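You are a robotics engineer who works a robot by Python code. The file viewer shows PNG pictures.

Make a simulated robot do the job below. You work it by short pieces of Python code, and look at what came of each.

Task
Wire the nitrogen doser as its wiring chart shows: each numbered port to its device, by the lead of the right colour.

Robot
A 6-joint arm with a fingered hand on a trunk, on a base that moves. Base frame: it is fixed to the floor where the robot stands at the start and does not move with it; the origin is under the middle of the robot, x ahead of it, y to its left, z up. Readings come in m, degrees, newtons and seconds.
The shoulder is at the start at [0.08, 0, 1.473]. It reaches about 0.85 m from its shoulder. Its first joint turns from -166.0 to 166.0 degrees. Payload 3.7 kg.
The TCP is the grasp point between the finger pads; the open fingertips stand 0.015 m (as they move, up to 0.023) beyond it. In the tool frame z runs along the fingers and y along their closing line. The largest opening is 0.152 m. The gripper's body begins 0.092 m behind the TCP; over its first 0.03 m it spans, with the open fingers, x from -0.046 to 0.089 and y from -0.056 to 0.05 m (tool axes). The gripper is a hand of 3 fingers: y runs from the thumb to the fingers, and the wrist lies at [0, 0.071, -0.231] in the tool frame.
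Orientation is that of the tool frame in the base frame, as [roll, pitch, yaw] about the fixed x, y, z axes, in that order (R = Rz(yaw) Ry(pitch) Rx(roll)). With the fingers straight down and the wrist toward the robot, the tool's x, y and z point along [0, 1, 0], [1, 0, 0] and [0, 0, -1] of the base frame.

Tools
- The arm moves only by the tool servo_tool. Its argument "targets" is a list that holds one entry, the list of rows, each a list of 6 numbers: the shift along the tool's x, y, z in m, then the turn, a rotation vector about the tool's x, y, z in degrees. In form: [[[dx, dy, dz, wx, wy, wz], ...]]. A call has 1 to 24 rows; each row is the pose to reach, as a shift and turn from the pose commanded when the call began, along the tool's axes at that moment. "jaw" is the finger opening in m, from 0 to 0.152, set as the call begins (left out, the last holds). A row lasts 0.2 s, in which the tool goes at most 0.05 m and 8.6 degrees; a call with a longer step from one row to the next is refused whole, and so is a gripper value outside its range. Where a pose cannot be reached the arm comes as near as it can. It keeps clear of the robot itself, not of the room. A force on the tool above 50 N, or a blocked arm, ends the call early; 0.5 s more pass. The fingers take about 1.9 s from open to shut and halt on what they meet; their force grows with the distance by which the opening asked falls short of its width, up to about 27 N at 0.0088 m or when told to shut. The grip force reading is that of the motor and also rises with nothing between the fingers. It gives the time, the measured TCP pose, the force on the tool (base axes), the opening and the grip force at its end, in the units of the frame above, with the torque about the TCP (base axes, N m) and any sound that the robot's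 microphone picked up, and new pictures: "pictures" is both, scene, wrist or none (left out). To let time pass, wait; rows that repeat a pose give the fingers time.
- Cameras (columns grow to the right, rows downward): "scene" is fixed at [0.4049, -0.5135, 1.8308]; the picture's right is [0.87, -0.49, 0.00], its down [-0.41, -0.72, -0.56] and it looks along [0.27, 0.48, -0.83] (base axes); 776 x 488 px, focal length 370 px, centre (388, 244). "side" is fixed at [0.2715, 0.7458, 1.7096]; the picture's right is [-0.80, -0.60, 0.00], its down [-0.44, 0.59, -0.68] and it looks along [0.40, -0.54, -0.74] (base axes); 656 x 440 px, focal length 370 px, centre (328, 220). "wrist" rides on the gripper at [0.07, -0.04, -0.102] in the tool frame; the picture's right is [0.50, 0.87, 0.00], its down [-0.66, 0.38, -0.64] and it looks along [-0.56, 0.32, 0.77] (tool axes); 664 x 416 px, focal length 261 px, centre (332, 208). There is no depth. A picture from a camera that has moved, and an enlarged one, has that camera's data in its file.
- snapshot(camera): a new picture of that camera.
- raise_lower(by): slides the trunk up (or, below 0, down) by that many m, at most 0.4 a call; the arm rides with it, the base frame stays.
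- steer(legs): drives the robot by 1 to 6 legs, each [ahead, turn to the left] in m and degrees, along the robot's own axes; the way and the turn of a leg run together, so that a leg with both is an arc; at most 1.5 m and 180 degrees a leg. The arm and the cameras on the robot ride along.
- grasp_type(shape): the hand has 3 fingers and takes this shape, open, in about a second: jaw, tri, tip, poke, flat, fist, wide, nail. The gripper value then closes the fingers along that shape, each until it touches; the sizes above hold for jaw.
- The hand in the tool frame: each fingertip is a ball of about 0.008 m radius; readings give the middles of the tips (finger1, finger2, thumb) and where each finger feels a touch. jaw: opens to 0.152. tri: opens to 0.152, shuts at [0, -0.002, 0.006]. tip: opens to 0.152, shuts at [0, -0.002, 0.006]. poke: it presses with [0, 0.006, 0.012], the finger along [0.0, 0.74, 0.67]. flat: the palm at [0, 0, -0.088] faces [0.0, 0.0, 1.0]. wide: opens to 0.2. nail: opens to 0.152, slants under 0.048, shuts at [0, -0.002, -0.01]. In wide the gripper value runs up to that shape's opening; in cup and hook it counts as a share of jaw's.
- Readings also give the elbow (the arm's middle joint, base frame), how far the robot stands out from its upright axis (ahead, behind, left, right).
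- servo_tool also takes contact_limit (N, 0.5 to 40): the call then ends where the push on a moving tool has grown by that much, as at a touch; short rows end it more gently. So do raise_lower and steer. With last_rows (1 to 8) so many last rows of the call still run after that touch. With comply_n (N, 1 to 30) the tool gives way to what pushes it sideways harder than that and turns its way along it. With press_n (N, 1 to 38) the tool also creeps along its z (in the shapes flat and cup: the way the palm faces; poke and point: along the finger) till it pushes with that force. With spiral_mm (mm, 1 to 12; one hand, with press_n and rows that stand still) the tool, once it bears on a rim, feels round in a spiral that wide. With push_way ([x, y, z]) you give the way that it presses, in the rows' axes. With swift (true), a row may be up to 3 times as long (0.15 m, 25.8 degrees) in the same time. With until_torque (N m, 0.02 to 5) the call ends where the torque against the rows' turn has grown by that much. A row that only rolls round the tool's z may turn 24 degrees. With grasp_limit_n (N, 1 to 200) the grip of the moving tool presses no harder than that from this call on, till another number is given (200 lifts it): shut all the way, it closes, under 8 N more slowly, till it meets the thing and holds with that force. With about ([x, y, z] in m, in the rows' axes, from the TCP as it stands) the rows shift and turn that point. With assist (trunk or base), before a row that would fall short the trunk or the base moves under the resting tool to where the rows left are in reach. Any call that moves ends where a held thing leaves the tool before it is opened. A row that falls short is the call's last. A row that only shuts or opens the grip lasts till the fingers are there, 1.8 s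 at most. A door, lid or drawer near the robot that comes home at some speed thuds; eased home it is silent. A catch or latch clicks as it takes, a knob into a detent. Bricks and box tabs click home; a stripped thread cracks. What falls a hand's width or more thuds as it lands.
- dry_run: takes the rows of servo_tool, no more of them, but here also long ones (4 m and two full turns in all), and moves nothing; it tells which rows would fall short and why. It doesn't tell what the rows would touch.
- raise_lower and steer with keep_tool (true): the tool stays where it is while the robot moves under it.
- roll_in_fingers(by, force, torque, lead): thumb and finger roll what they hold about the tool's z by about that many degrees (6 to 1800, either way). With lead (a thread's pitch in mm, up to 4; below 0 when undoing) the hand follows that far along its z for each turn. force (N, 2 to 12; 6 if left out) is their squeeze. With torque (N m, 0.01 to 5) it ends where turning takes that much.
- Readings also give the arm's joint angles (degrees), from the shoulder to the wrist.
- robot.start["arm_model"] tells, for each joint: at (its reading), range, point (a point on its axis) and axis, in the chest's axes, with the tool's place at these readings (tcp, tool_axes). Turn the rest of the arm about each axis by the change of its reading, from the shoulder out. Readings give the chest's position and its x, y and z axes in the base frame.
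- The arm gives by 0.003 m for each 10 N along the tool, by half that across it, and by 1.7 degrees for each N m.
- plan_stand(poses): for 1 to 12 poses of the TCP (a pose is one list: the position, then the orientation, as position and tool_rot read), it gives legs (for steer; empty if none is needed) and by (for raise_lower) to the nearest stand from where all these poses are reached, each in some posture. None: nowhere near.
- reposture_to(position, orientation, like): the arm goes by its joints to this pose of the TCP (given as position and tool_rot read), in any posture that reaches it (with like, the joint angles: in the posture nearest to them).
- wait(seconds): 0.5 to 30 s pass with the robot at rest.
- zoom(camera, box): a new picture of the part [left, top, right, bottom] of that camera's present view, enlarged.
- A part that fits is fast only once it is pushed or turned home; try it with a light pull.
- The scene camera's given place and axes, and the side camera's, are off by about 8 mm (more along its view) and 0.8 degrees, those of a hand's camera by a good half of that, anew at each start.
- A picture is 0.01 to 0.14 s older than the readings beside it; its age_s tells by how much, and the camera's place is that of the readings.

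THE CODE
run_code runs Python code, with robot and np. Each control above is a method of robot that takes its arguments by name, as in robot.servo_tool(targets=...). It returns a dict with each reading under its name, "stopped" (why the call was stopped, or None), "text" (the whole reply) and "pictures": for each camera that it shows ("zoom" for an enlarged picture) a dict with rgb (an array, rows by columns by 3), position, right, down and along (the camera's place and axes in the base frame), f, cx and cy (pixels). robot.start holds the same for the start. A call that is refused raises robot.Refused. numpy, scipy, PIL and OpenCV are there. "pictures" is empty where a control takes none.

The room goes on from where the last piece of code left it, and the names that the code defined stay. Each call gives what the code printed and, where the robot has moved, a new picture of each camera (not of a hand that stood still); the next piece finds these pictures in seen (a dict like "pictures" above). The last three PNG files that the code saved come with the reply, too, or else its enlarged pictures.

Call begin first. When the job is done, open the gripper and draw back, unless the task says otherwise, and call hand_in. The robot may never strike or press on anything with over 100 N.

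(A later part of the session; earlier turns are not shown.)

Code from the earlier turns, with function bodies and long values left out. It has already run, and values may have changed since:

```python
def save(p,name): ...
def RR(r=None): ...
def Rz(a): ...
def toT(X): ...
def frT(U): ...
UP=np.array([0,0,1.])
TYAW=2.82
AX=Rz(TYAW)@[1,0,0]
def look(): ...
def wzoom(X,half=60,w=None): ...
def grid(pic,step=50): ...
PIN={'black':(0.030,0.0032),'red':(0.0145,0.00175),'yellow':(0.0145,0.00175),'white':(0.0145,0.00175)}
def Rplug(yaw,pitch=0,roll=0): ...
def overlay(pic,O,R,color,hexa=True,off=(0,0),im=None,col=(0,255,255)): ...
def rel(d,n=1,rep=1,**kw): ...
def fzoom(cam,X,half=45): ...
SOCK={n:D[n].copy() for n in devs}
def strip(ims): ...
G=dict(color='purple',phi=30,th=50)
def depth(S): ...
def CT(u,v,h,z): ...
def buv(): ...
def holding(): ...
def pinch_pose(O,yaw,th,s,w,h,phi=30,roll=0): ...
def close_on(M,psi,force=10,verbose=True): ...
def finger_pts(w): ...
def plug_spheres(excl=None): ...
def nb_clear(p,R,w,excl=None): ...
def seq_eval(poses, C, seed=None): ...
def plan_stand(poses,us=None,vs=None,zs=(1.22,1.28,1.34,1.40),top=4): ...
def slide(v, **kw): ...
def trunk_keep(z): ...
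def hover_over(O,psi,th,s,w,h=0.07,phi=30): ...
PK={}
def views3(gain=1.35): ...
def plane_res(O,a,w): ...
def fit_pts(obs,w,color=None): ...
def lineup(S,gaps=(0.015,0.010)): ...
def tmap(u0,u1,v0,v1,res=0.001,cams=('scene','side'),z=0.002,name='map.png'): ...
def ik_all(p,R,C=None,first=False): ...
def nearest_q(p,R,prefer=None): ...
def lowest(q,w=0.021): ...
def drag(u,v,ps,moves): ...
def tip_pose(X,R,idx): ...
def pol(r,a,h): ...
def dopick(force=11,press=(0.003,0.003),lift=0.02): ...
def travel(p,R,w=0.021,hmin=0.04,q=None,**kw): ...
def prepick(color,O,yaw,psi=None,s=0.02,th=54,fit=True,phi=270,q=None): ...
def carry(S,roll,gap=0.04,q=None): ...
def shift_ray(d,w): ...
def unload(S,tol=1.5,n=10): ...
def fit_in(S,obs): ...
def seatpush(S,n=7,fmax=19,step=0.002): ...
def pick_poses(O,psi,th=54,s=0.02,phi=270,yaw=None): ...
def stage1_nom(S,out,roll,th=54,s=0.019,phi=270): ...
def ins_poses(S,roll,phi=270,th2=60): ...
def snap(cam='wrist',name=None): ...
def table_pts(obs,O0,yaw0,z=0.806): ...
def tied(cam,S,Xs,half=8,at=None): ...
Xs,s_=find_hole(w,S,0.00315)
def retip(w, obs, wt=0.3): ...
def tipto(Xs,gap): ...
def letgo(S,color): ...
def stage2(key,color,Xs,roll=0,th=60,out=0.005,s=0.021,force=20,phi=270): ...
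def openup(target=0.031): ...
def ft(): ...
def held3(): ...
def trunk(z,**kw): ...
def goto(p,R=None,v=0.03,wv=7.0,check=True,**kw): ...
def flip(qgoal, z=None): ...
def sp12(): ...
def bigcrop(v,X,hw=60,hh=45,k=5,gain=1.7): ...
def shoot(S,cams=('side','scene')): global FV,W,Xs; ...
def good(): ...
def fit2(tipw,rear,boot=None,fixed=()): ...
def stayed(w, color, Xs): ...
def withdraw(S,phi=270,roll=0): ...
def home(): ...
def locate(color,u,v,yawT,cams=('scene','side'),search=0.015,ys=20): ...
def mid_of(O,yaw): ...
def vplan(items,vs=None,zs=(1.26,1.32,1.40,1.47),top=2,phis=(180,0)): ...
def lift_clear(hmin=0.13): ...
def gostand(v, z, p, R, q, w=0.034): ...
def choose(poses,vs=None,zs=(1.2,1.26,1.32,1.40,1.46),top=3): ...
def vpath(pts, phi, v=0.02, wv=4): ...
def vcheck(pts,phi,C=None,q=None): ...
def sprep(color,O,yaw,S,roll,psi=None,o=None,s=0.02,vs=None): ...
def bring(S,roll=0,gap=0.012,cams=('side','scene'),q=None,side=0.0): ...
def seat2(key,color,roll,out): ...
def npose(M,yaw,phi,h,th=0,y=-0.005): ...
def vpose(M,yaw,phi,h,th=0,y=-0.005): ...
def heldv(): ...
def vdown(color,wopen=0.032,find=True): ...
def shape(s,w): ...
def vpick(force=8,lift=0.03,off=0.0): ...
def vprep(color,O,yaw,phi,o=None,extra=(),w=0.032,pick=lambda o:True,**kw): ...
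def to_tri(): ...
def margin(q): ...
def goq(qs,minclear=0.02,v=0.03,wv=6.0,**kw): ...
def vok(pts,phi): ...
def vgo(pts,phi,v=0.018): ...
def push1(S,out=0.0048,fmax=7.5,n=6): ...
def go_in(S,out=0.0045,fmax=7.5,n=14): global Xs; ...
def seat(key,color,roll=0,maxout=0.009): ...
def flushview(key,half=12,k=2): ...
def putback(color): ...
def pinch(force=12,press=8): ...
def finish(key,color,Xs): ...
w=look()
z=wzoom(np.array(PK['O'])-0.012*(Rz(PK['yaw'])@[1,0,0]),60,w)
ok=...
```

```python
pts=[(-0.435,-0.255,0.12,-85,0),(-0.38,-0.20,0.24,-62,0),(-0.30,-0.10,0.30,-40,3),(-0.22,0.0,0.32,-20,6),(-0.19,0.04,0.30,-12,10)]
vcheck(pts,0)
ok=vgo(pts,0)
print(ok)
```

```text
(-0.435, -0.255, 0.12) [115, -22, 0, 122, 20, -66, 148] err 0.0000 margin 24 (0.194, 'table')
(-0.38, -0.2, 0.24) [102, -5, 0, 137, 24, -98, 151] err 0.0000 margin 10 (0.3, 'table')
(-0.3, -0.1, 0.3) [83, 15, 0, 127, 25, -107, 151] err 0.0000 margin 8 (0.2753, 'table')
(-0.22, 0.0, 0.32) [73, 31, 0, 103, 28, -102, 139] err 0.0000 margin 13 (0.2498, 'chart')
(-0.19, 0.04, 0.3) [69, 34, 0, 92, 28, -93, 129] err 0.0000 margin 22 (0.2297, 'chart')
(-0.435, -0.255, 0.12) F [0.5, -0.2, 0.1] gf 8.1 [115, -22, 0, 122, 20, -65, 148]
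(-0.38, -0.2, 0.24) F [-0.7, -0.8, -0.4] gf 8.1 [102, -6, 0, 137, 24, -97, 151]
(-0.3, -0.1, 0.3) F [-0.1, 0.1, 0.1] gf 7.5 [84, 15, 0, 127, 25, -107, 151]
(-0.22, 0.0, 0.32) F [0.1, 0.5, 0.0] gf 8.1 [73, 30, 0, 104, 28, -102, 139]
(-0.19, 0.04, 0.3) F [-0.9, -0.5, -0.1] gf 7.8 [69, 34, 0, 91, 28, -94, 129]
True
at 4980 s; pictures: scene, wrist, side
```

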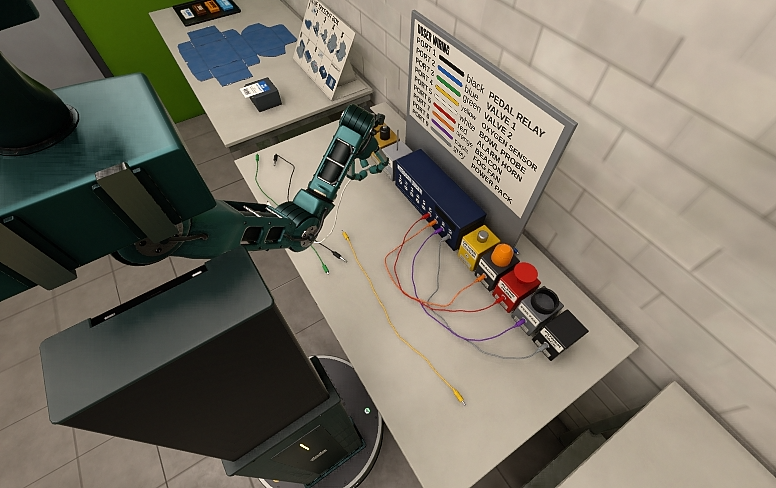

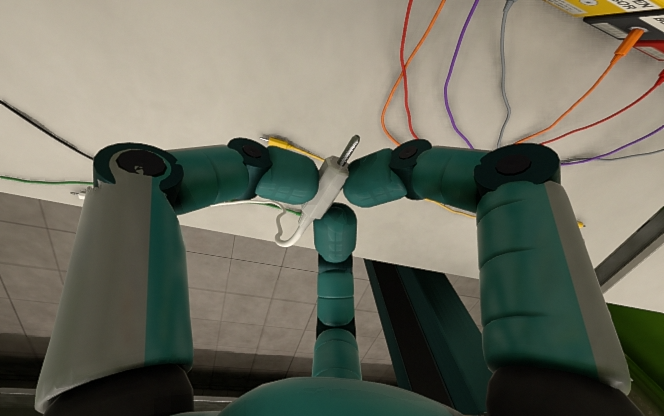

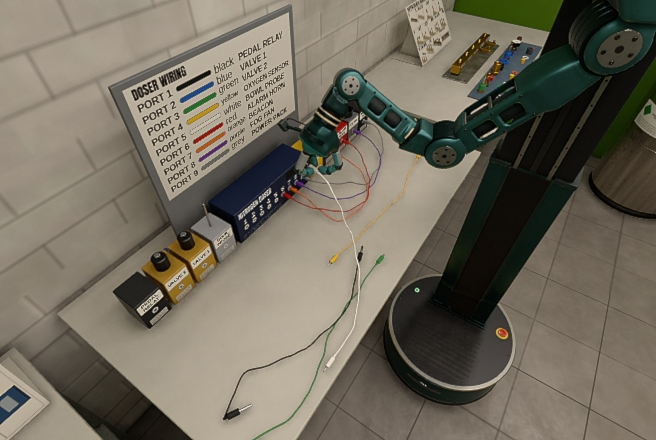

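```python
slide(-0.20);trunk(1.33);ft()
pts=[(-0.17,0.14,0.13,-20,12),(-0.135,0.13,0.06,-15,16),(-0.12,0.08,0.04,-8,17),(-0.10,0.045,0.022,-3,17)]
vcheck(pts,0)
ok=vgo(pts,0);print(ok)
```

```text
base [-0.665 -0.195 91.88 ] 
w 0.0163 gf 7.8 F [0.0, -0.3, 0.3] touch [1, 1, 1] [[11.5, 6.5, -10.6], [-11.7, 7.0, -10.9], [-0.2, -17.0, -10.8]] h [175.  171.3 173.2]
(-0.17, 0.14, 0.13) [67, 34, 0, 80, 20, -78, 133] err 0.0000 margin 37 (0.1316, 'doser')
(-0.135, 0.13, 0.06) [69, 36, 0, 61, 26, -62, 117] err 0.0000 margin 53 (0.0751, 'doser')
(-0.12, 0.08, 0.04) [76, 36, 0, 56, 34, -64, 100] err 0.0000 margin 51 (0.0588, 'doser')
(-0.1, 0.045, 0.022) [82, 42, 0, 41, 40, -63, 84] err 0.0000 margin 39 (0.0383, 'doser')
(-0.17, 0.14, 0.13) F [0.8, 0.0, -0.2] gf 7.4 [67, 34, 0, 81, 20, -78, 133]
(-0.135, 0.13, 0.06) F [0.9, 0.1, -0.2] gf 8.4 [69, 36, 0, 62, 25, -62, 117]
(-0.12, 0.08, 0.04) F [-0.4, -0.1, 0.4] gf 8.3 [76, 36, 0, 56, 34, -64, 100]
(-0.1, 0.045, 0.022) F [-0.1, -0.5, -0.2] gf 8.6 [82, 42, 0, 41, 40, -63, 84]
True
at 4990 s; pictures: scene, wrist, side
```

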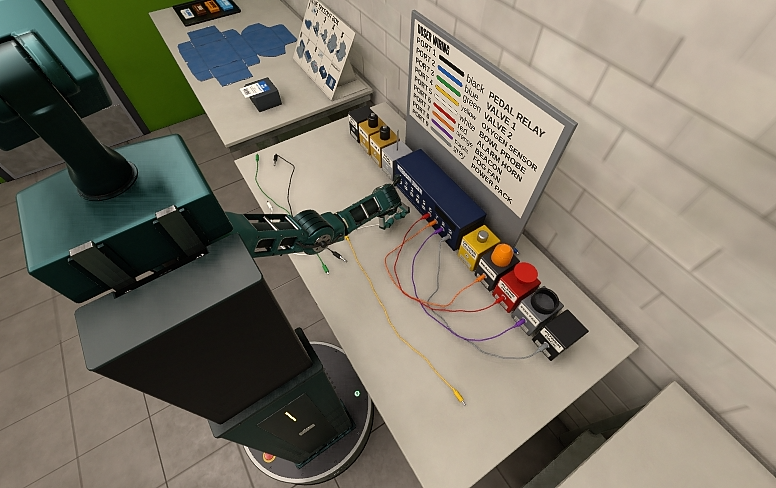

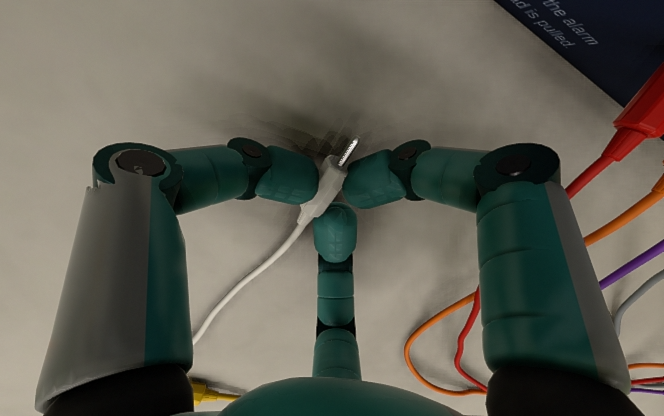

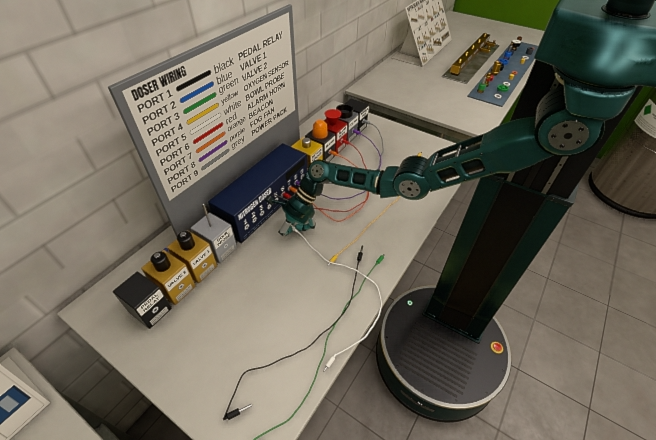

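```python
yaw=np.degrees(np.arctan2(*((RR()[:,0])[[1,0]])))
O,y,im=vdown('white')
w=look();z=wzoom(O-0.012*(Rz(y)@[1,0,0]),45,w);ZW=z
save(grid(overlay(z,O,Rplug(y),'white')),'t.png')
z2=fzoom('side',frT([0,0.08,0.02]),45);save(z2['rgb'],'t2.png')
```

```text
down [16.9 10.5 13.1] True
grip w 0.0317 gf 0.0 sep 41.8 touch None F [0.2, 0.3, -0.3] 
white [-0.0902  0.0522  0.006 ] -7.9 0.01
at 4997 s; pictures: scene, wrist, side, t.png, t2.png
```

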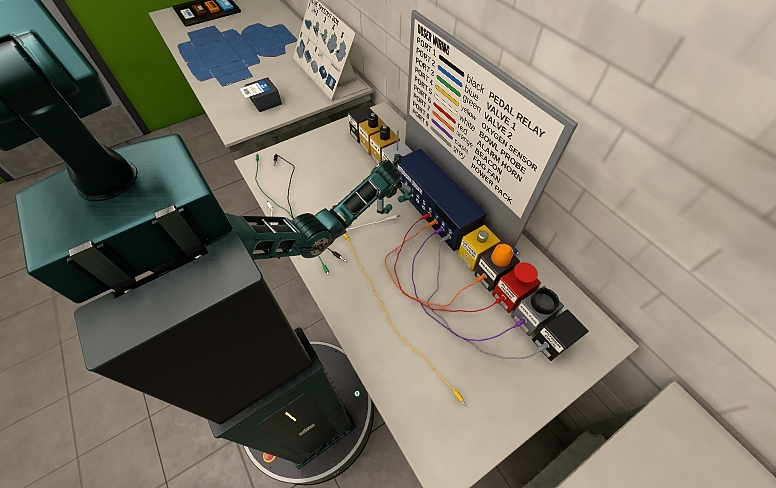

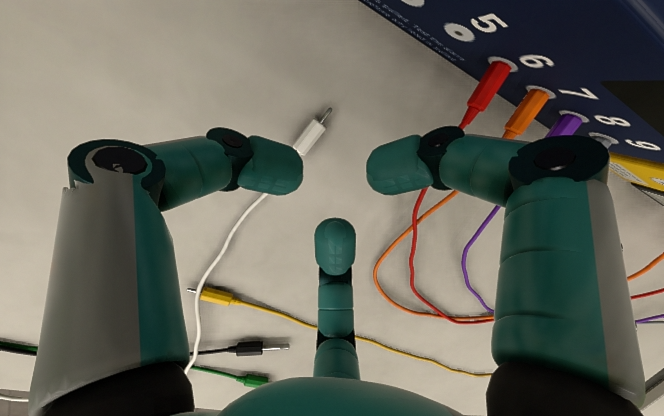

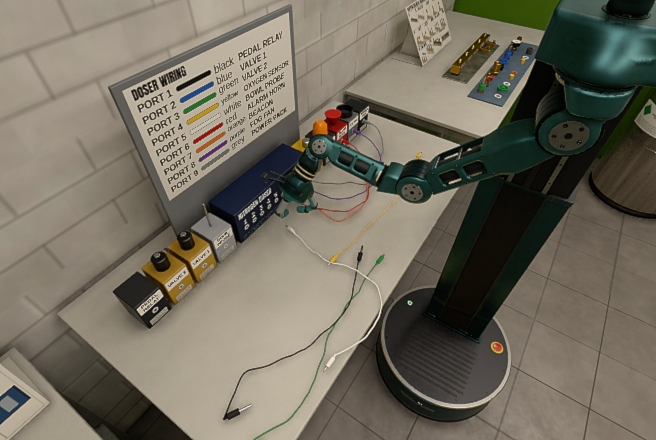

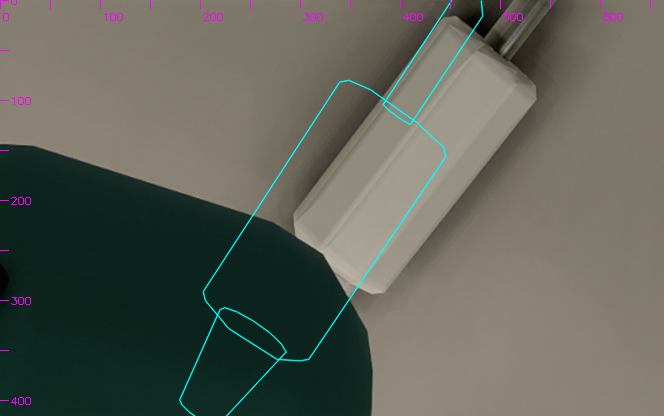

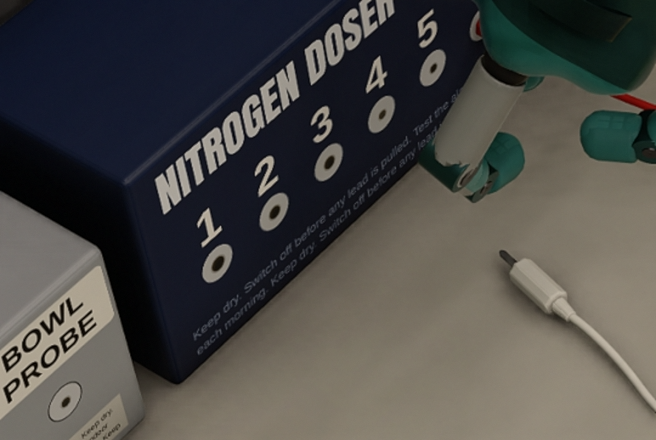

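```python
O,y=table_pts([(ZW,0,493,58),(ZW,-0.028,338,250),(w,0.0145,331,109)],O,y)
S=SOCK[5];to_tri();im=sprep('white',O,y,S,-37)
w=look();ZW=wzoom(O-0.012*(Rz(y)@[1,0,0]),70,w)
save(grid(overlay(ZW,O,Rplug(y),'white')),'t.png');print(toT(PK['O']),PK)
```

```text
table fit [-0.0805  0.0454  0.006 ] -12.5 [ 0.1 -0.3 -1.   1.3  0.9 -0.8]
(np.float64(22.1), np.float64(-0.665), np.float64(-0.3), 1.2, 22, 0.0405, 0.0004) [  50.   29.   78.  -81.  -50. -108.] [  60.   34.   55. -110.  -27. -109.]
(np.float64(16.1), np.float64(-0.665), np.float64(-0.2), 1.26, 16, 0.0405, 0.0004) [  62.   17.   84.  -82.  -38. -103.] [  72.   26.   56. -138.  -21.  -79.]
(np.float64(9.2), np.float64(-0.665), np.float64(-0.2), 1.2, 9, 0.0347, 0.0004) [ 62.  18.  95. 112.  41.  58.] [72. 24. 73. 83. 14. 58.]
base [-0.663 -0.3   89.78 ] 
wrist fit: moved(a,l) [12.9  8.9] yaw -2.4 score 0.0
[48.5, 28.1, 0.0, 68.3, -89.2, -49.1, -95.2]
[-0.0805  0.0454  0.006 ] {'O': array([0.8507, 0.1799, 0.806 ]), 'yaw': np.float64(-12.506643641673424), 'psi': np.float64(-5.006643641673428), 's': 0.02, 'w': 0.021, 'th': 54, 'rl': 0, 'phi': 0}
at 5020 s; pictures: scene, wrist, side, t.png
```

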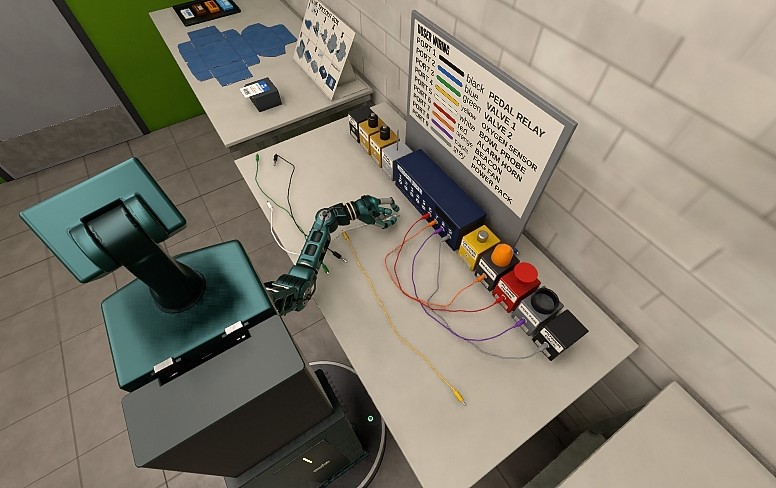

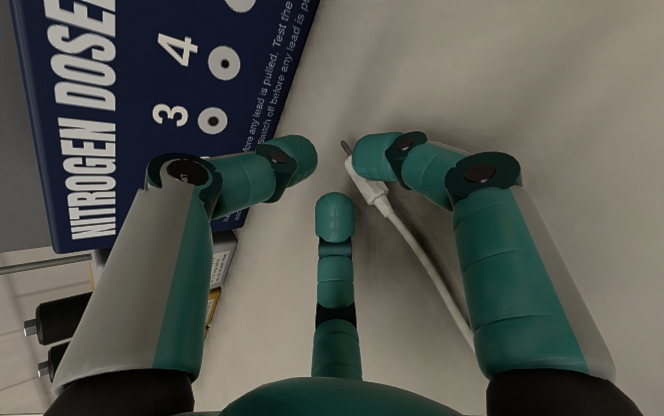

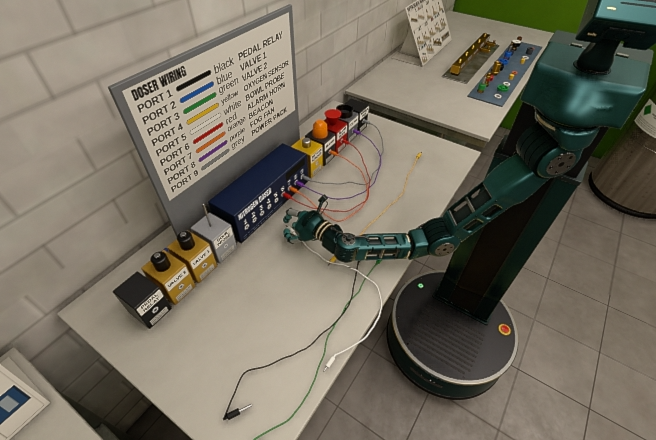

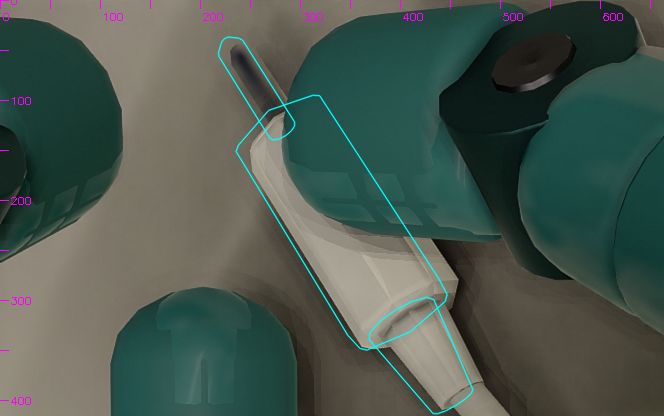

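```python
O,y=table_pts([(ZW,0.0145,236,48),(ZW,-0.028,412,312),(ZW,-0.039,458,394)],O,y);PK['O']=O;PK['yaw']=y
if pinch(): print(bring(S,-18,cams=('side','scene'),side=0.008))
```

```text
table fit [-0.081   0.0449  0.006 ] -11.2 [-0.8 -0.8 -0.2  0.4  0.7  0.3]
w 0.0172 gf 0.1 F [0.3, -0.2, 7.8] touch [1, 1, 0] [[14.0, 7.5, 6.1], [-14.1, 8.0, 7.0], [0.1, -17.0, 6.0]] h [ 9.1  8.1 29. ]
w 0.0095 gf 12.6 F [0.1, -0.6, 7.6] touch [1, 1, 1] [[11.4, 5.9, 5.2], [-12.2, 6.9, 4.5], [0.0, -2.7, 3.0]] h [10.6 10.2 18.9]
w 0.0077 gf 12.1 F [-0.3, 0.2, -0.1] touch [1, 1, 1] [[11.4, 5.9, 5.2], [-12.3, 7.2, 5.6], [0.0, -2.7, 3.0]] h [25.4 24.1 33.6]
grip w 0.0083 gf 11.8 sep 23.0 touch [1, 1, 1] F [0.6, -0.3, -0.4] 
grip w 0.0095 gf 12.1 sep 22.5 touch [1, 1, 1] F [0.8, -0.8, -0.3] 
wrist hole 0.96 [ 0.  -0.4  0.7]
side hole score 0.98 [ 0.  -0.3  1.1]
scene hole score 0.97 [ 0.  -0.6  1.2]
nominal tip px [[267.0, 106.0], [426.0, 285.0], [208.0, 275.0]]
True
at 5033 s; pictures: scene, wrist, side, v0.png, v1.png, v2.png
```

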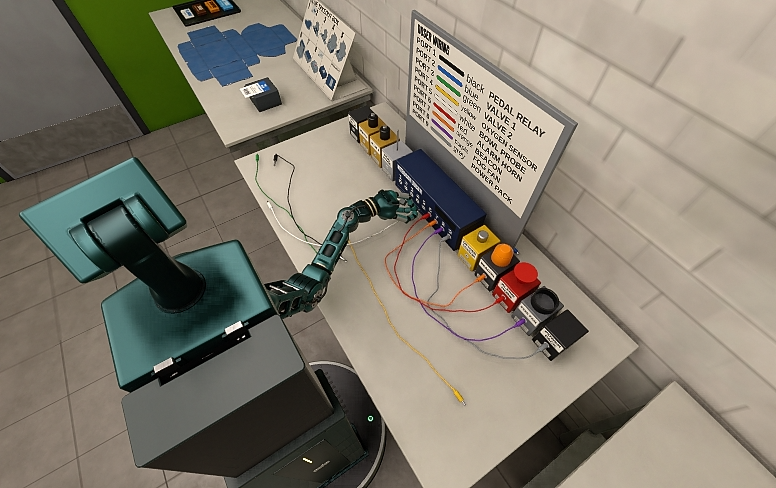

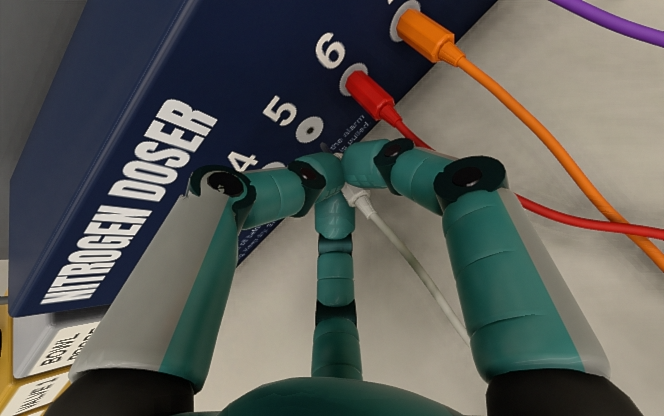

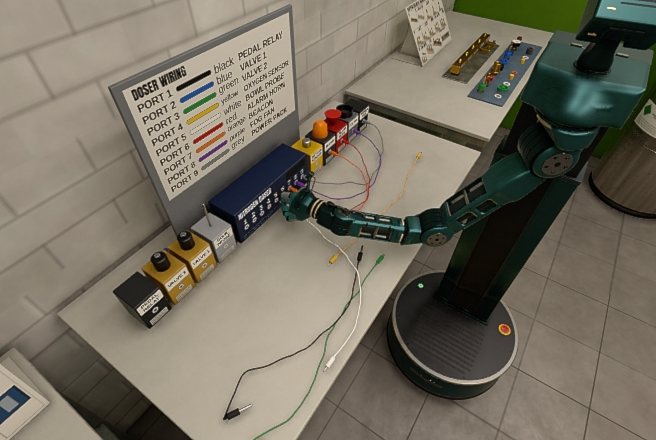

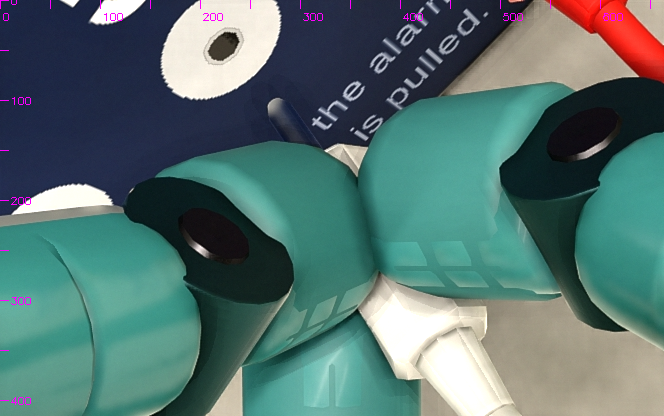

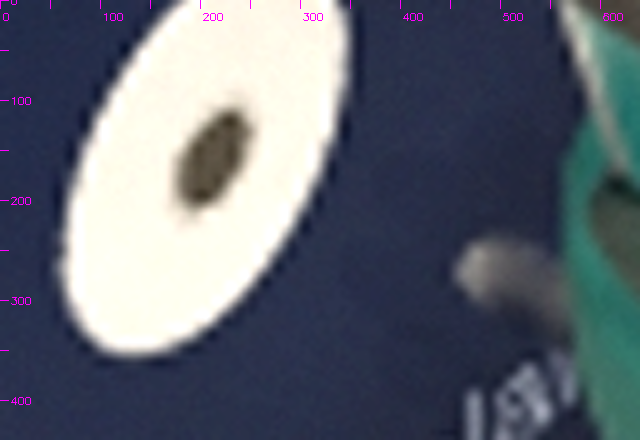

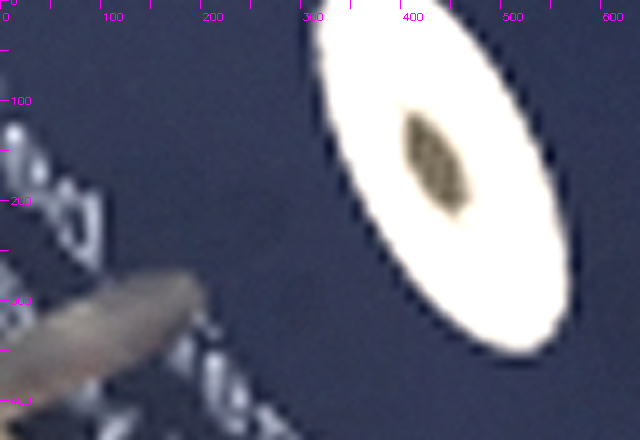

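```python
ov=fit2((273,101),(441,342),None,fixed=[(0,460,260),(1,198,286)]);save(ov,'t.png')
```

```text
res [-0.1  0.   0.6  0.6 -0.6  0.4  1.3  0.3  0.1 -1.5  0.5] yaw,pitch [ 1.2 -4.1] lat,up,skew,s [  1.    2.8   1.4 -19.7]
at 5033 s; pictures: t.png
```

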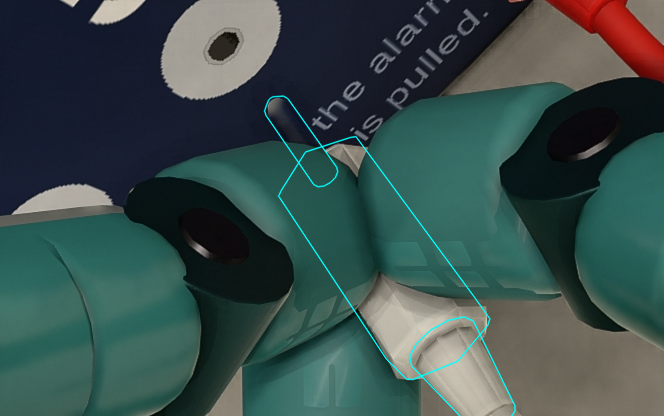

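```python
ims=go_in(S,out=0.0056,fmax=7);save(strip(ims),'t.png');print(depth(Xs))
```

```text
grip w 0.0083 gf 12.6 sep 22.3 touch [1, 1, 1] F [-0.6, 0.4, 0.0] 
aim: hole score 0.96 seen-nominal [-0.  -0.3 -0.2] gap 6.7 err(l,up) [-1.1  -0.47] axis [ 2.6 -0. ]
aim: hole score 0.96 seen-nominal [0.  0.  0.9] gap 5.8 err(l,up) [0.43 0.18] axis [ 2.7 -0.1]
front-to-face 16.8 F(a,l,u) [0.3 0.2 0.2] w 0.0083 12.3 {} 
front-to-face 14.7 F(a,l,u) [ 0.5 -0.2 -0.1] w 0.0083 12.1 {} 
front-to-face 12.9 F(a,l,u) [ 0.6 -0.5 -0.6] w 0.0082 11.8 {} 
front-to-face 12.0 F(a,l,u) [-1.9 -0.3  0.3] w 0.0084 12.4 {} 
front-to-face 11.4 F(a,l,u) [-2.7  0.1 -0.1] w 0.0087 12.5 {} 
front-to-face 10.1 F(a,l,u) [-4.1  0.  -0.3] w 0.0087 12.2 {} 
front-to-face 8.9 F(a,l,u) [-4.4  0.1  0.4] w 0.0088 12.1 {} 
front-to-face 7.9 F(a,l,u) [-3.4 -0.2  0. ] w 0.0086 11.8 {} 
front-to-face 5.3 F(a,l,u) [-5.1 -1.3  1.2] w 0.0086 12.3 {} 
grip w 0.0086 gf 12.3 sep 22.5 touch [1, 1, 1] F [-5.0, -1.5, 1.2] 
-0.005309245979671862
at 5047 s; pictures: scene, wrist, side, t.png
```

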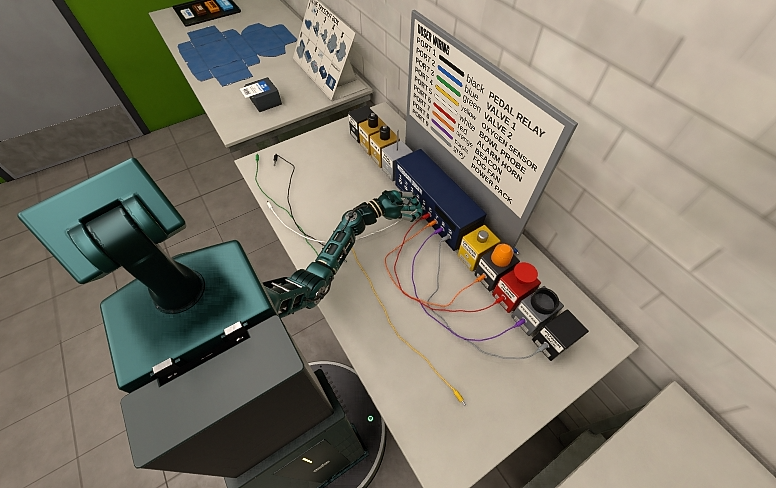

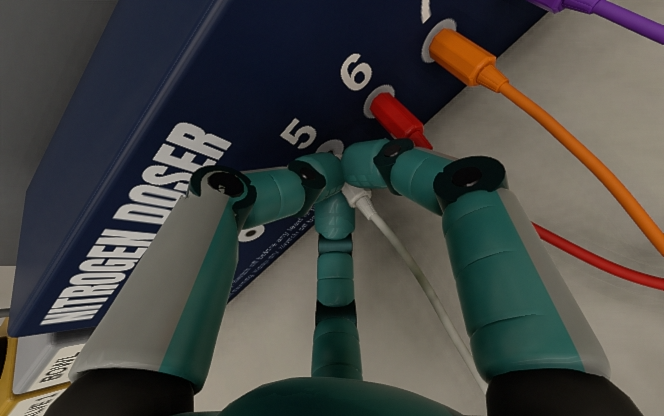

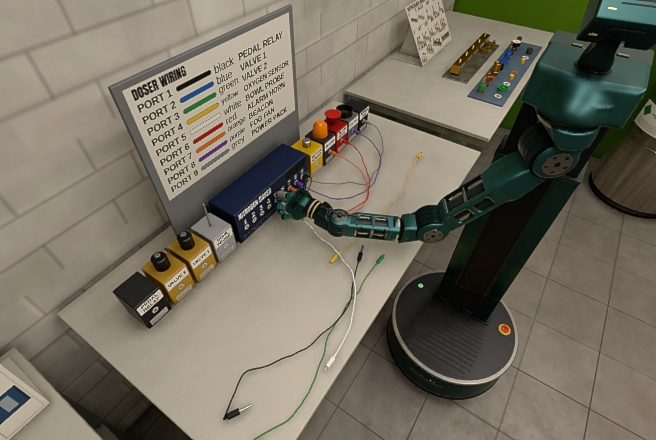

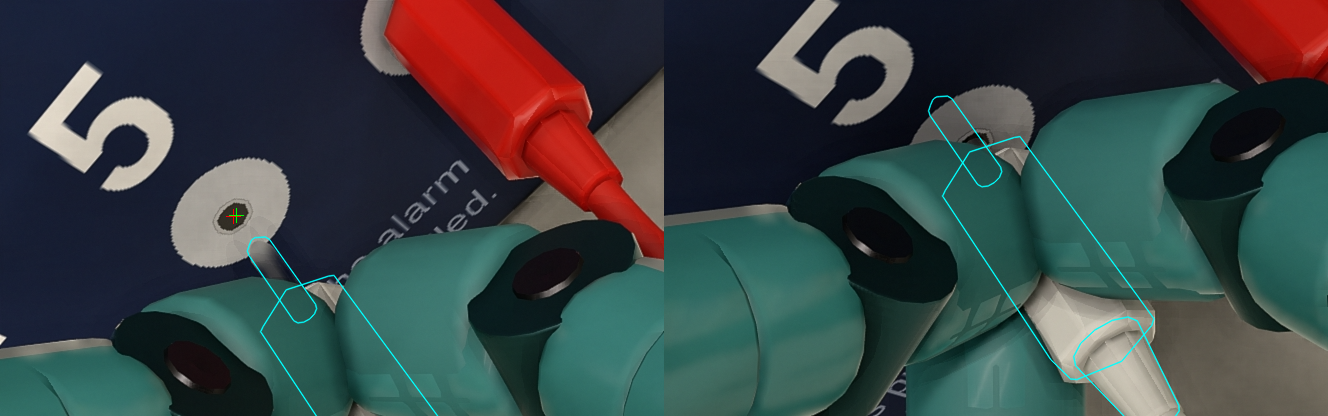

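```python
w=letgo(Xs,'white');save(strip([overlay(w,Xs-AX*0.0055,Rplug(TYAW),'white')]),'t.png')
```

```text
grip w 0.0081 gf 12.1 sep 22.5 touch [1, 1, 1] F [-1.1, 0.2, 0.8] 
grip w 0.015 gf 0.0 sep 28.4 touch [1, 0, 0] F [1.0, -2.1, -0.7] 
grip w 0.0129 gf 0.1 sep 25.6 touch [1, 1, 0] F [1.1, 0.2, 0.3] 
grip w 0.0201 gf 0.2 sep 32.5 touch None F [-0.6, -0.5, 0.2]
at 5054 s; pictures: scene, wrist, side, t.png
```

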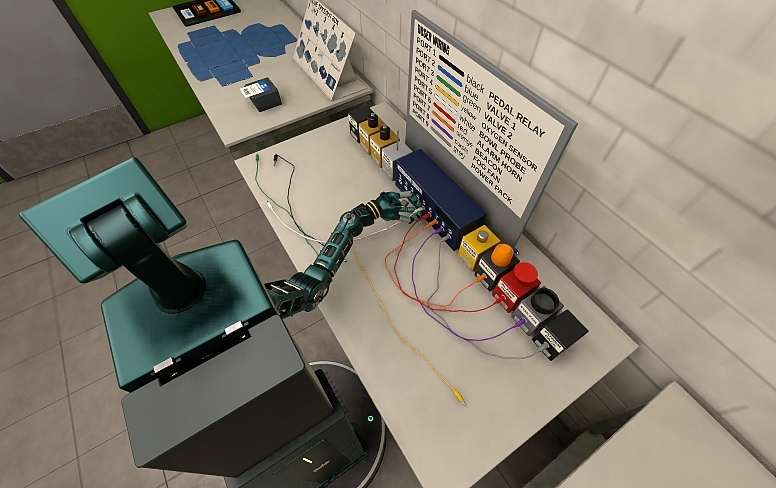

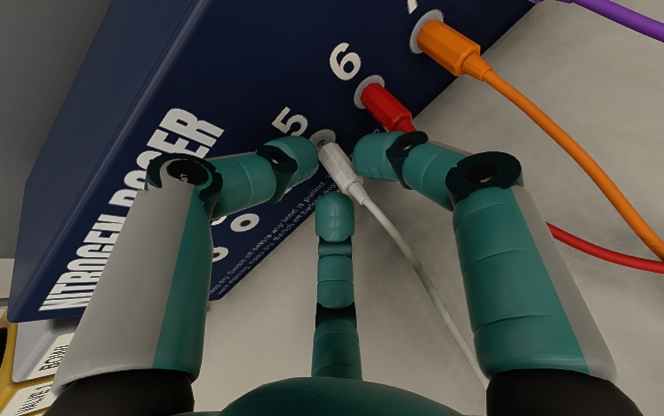

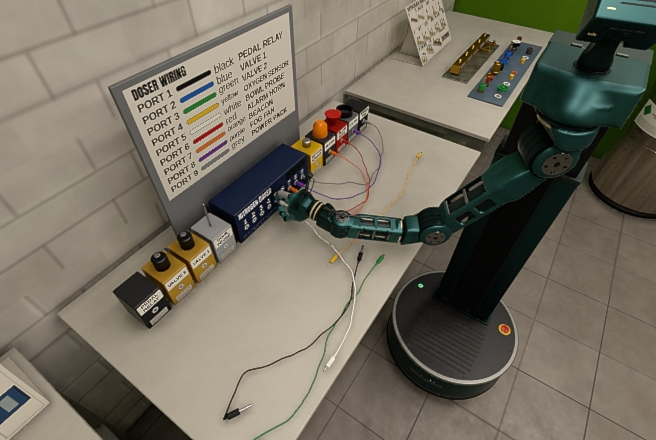

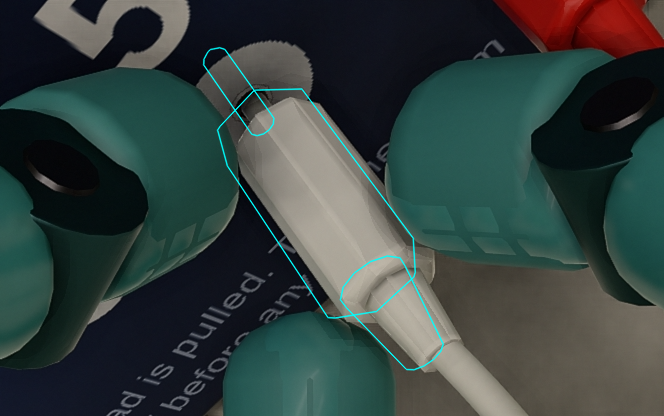

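```python
ok,im=seat2(5,'white',-37,0.006);print(ok);save(im,'t.png')
```

```text
clear (0.009, 'doser', 12) (2.8, 6.9, 6.9)
grip w 0.0201 gf 0.0 sep 32.5 touch None F [0.1, 0.8, 0.8] 
grip w 0.016 gf 7.9 sep 22.7 touch [1, 1, 1] F [0.9, 0.7, -0.3] 
grip w 0.0153 gf 20.1 sep 21.7 touch [1, 1, 1] F [0.6, 1.8, 1.8] 
[[-29.5, -10.7, 2.2], [-28.8, 7.1, -10.2], [-20.7, 7.6, 8.6]]
[-26.    2.    0.5] F [-3.1  0.4  2.1] w 0.0153 20.1 [1, 1, 1] [] 
[-25.3   2.5   0.7] F [-5.1  1.8  1.7] w 0.0155 20.0 [1, 1, 1] [] 
[-25.7   2.    0.5] F [-8.   1.1  1.5] w 0.0157 20.4 [1, 1, 1] [] 
[-23.2   2.1  -0.5] F [-10.4   0.6   1.1] w 0.0159 20.4 [1, 1, 1] [] 
[-22.2   1.9  -0.4] F [-9.4  0.5  1.4] w 0.016 20.4 [1, 1, 1] [] 
[-19.5   1.8   1. ] F [-10.    0.8   1.6] w 0.0159 20.0 [1, 1, 1] ['heard: snap'] 
press [-19.3   1.3   0.7] [-12.2   0.8   3.2] []
pull [-20.1   1.3  -1.5] [1.5 2.1 1.2]
grip w 0.0224 gf 0.1 sep 32.0 touch [0, 0, 1] F [-0.6, -0.1, -0.3] 
True
at 5073 s; pictures: scene, wrist, side, t.png
```

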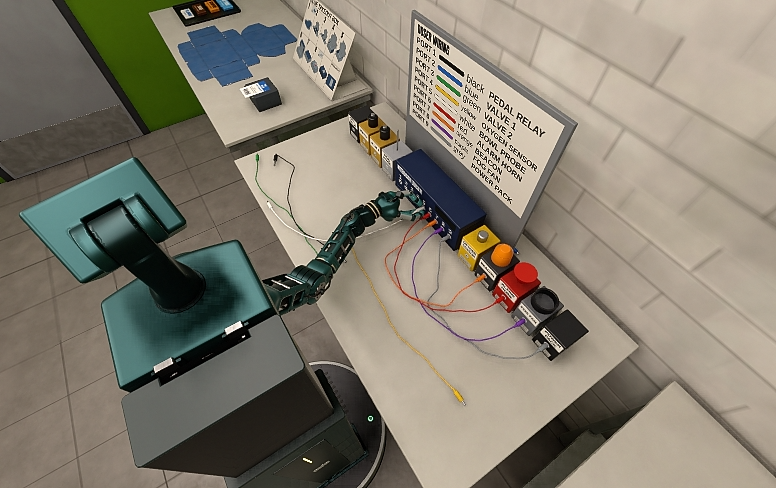

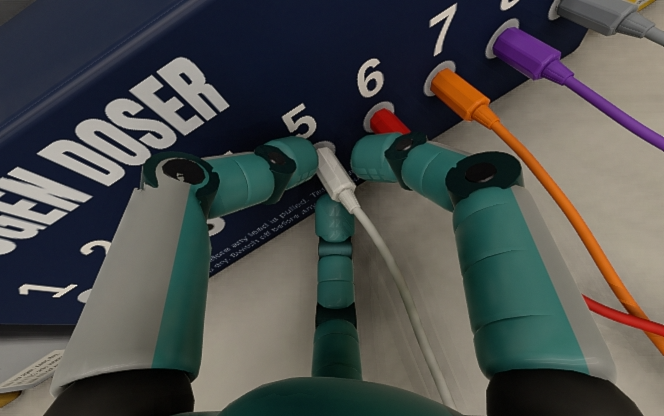

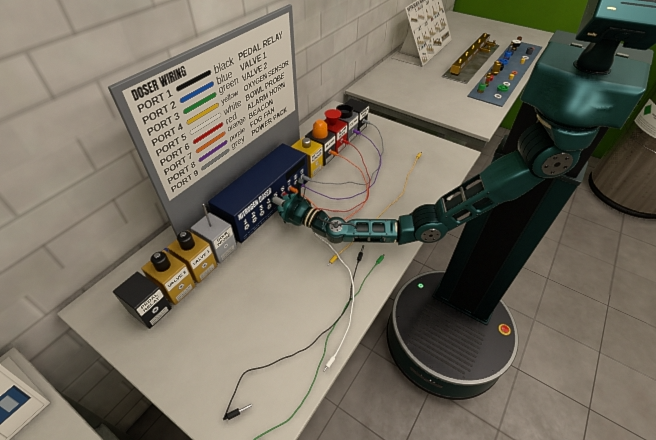

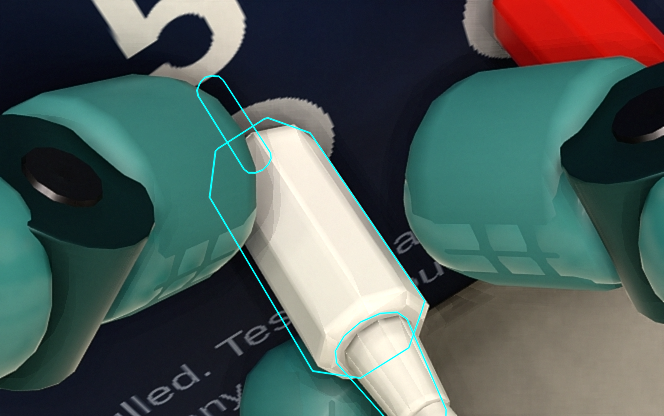

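```python
withdraw(Xs,270,-37); rel(UP*0.06-AX*0.05,n=4); home(); save(flushview(5),'t.png'); tmap(-0.5,0.1,-0.64,0.68,res=0.001)
```

```text
grip w 0.0222 gf 0.0 sep 33.9 touch None F [-0.3, -0.6, -0.7] 
F [0.1, 0.1, -0.3] None
at 5089 s; pictures: scene, wrist, side, t.png, map.png
```

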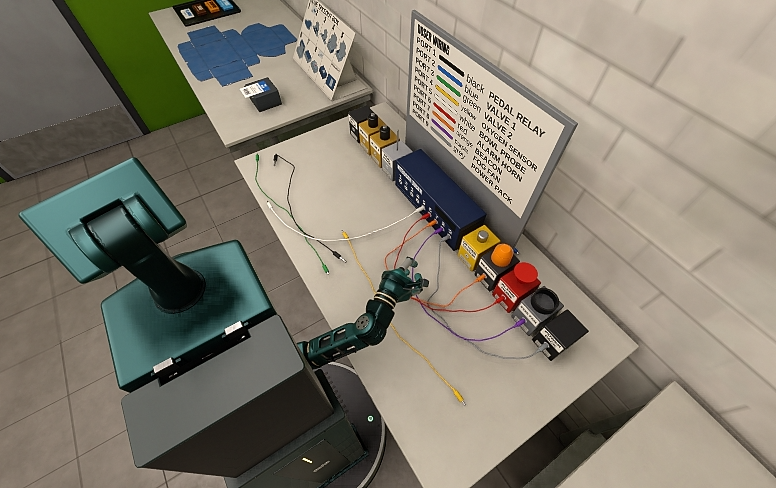

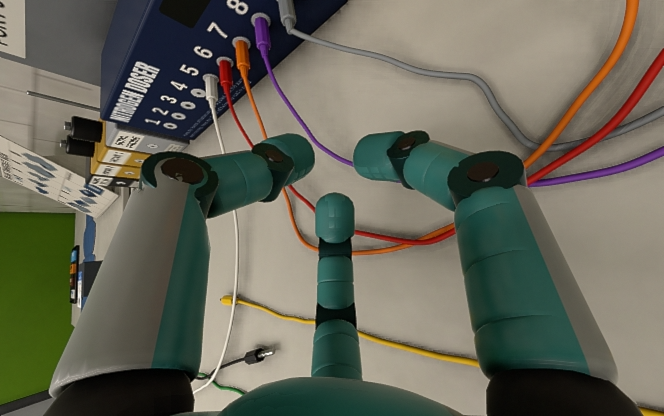

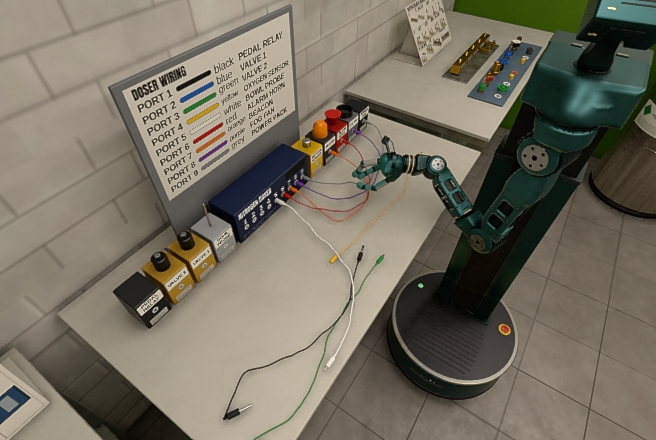

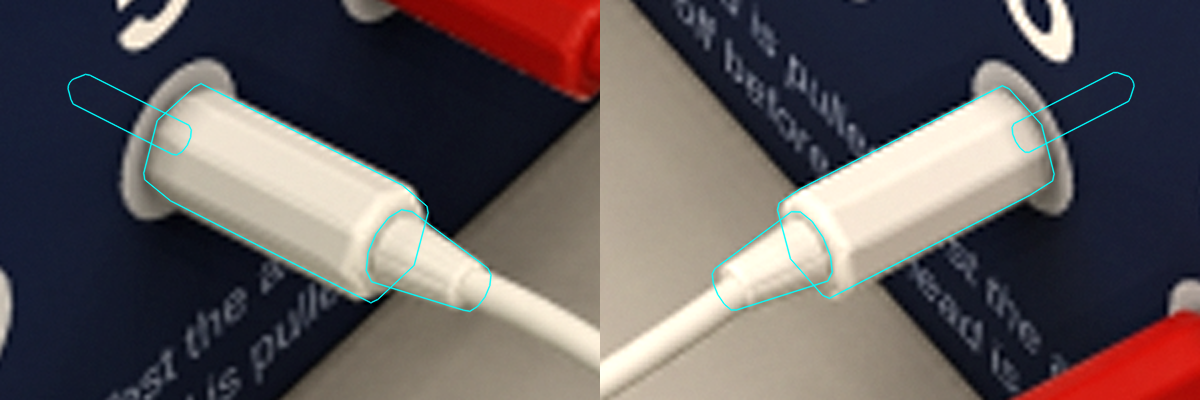

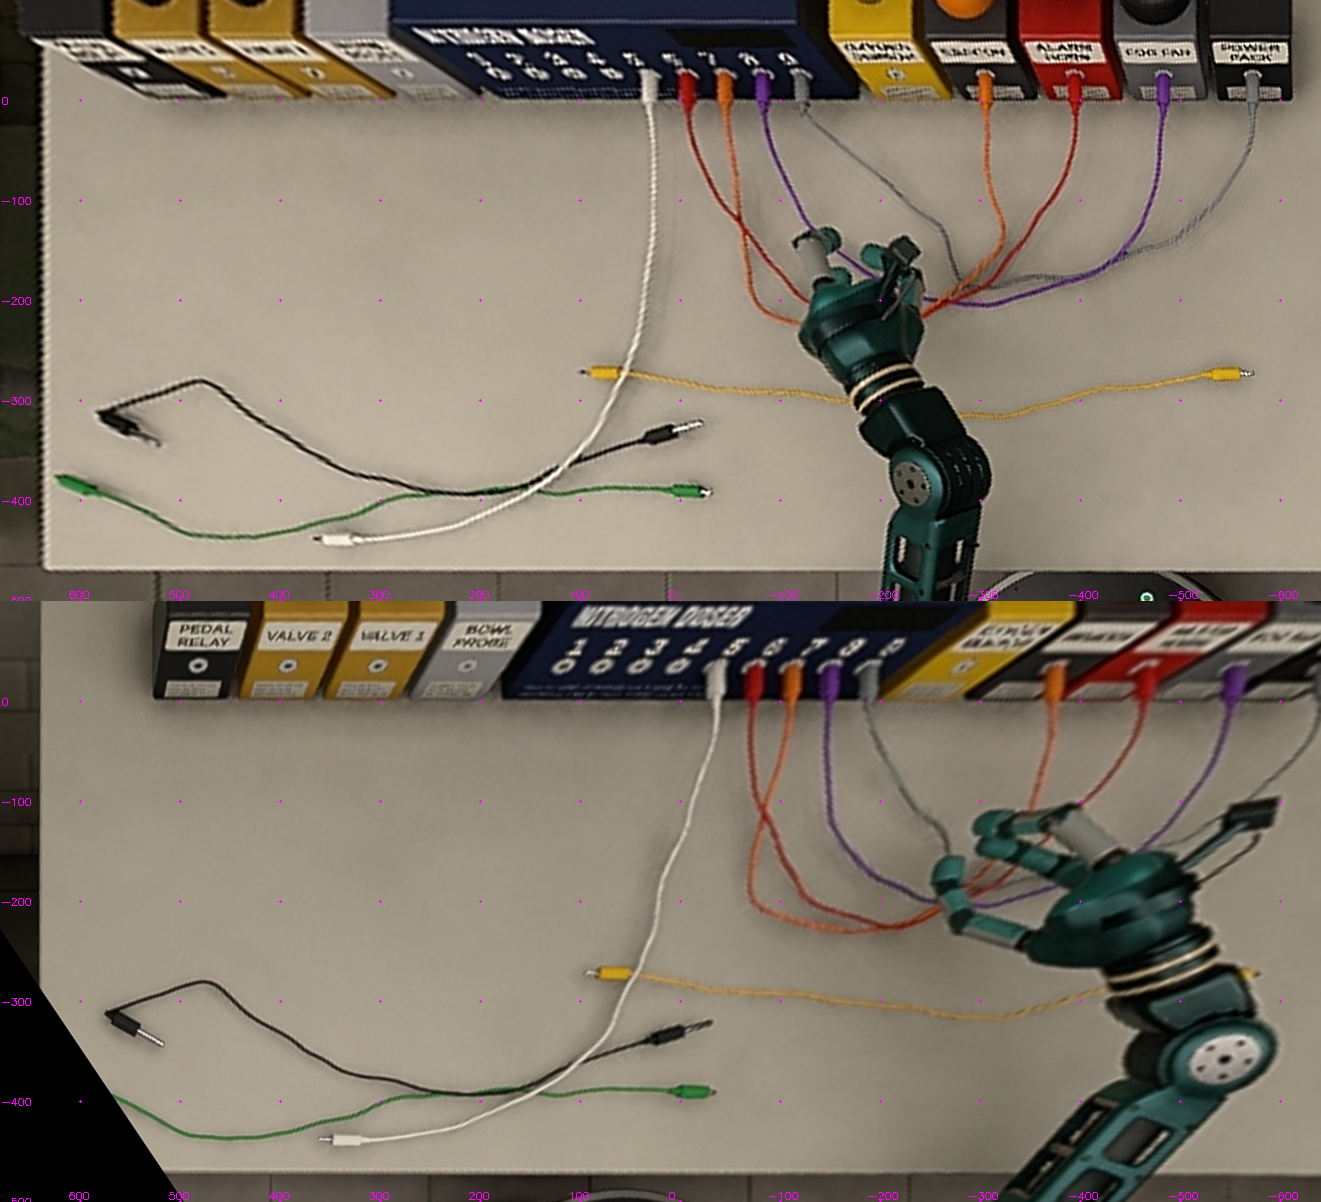

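```python
za=fzoom('side',frT([-0.435,0.345,0.006]),22);zb=fzoom('scene',frT([-0.435,0.345,0.006]),22)
O=frT([-0.437,0.355,0.006]);y=90+TYAW
save(strip([grid(overlay(za,O,Rplug(y),'white')),grid(overlay(zb,O,Rplug(y),'white'))]),'t.png')
M=mid_of(O,y)
for phi in (180,0):
    print(phi);o=choose([vpose(M,y,phi,h) for h in (0.08,0.01)],top=4)
```

```text
180
(np.float64(29.4), np.float64(-0.663), np.float64(-0.1), 1.46, 33, 0.1798, 0.084) [  22.   16.   72.  -38.  -75. -107.] [ 22.  22.  48. -43. -60. -93.]
(np.float64(29.3), np.float64(-0.663), np.float64(-0.1), 1.4, 30, 0.1798, 0.084) [  22.   16.   86.  -37.  -85. -115.] [  22.   17.   69.  -38.  -73. -105.]
(np.float64(29.1), np.float64(-0.663), np.float64(0.0), 1.4, 30, 0.1798, 0.084) [  30.    1.  106.  -34.  -85. -123.] [  30.    1.   91.  -36.  -72. -115.]
(np.float64(29.1), np.float64(-0.663), np.float64(0.0), 1.46, 41, 0.1798, 0.084) [  30.    0.   93.  -35.  -74. -116.] [  30.    3.   75.  -39.  -61. -105.]
0
at 5089 s; pictures: t.png
```

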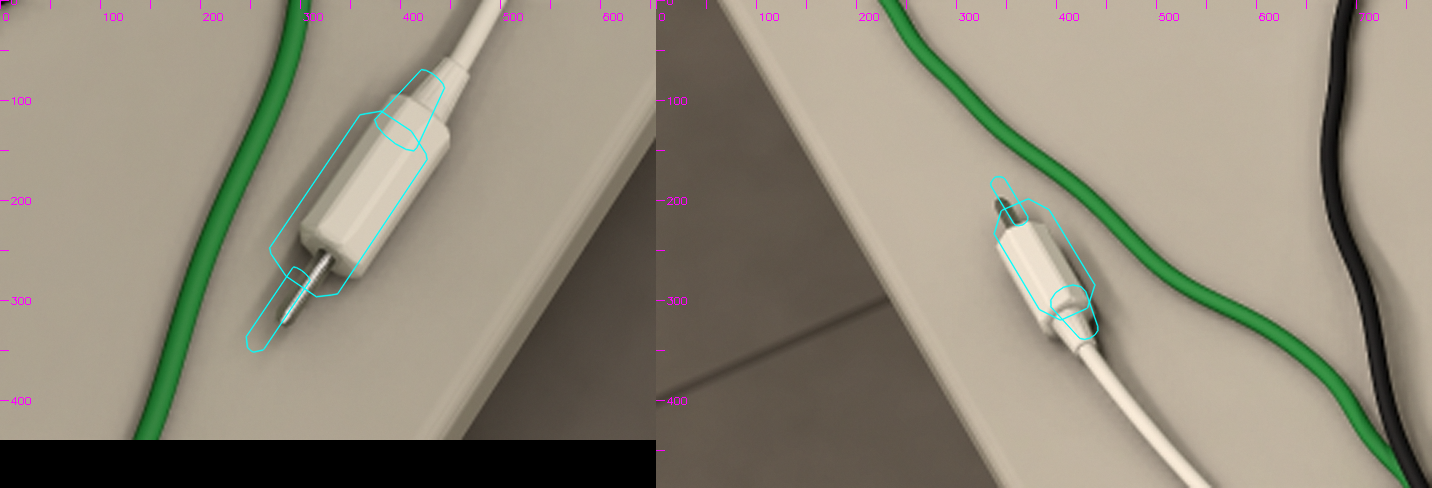

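```python
O,y=table_pts([(za,0.0145,281,323),(za,0,326,252),(za,-0.039,456,66),(zb,0.0145,344,201),(zb,-0.039,430,349)],O,y)
M=mid_of(O,y)
extra=[vpose(frT([-0.36,0.38,0]),45+TYAW,180,0.15,0),vpose(frT([-0.22,0.36,0]),-0+TYAW,180,0.12,10),vpose(frT([-0.10,0.26,0]),TYAW,180,0.02,16)]
o=choose([vpose(M,y,180,h) for h in (0.08,0.01)]+extra,top=5,vs=[-0.1,-0.05,0,0.05,0.1],zs=(1.26,1.32,1.36,1.4))
```

```text
table fit [-0.4387  0.3496  0.006 ] 92.1 [-0.6  0.6  0.4  0.1  0.7 -0.8 -0.3 -0.9  0.4  0.3]
at 5089 s; pictures: none, as the robot has not moved
```

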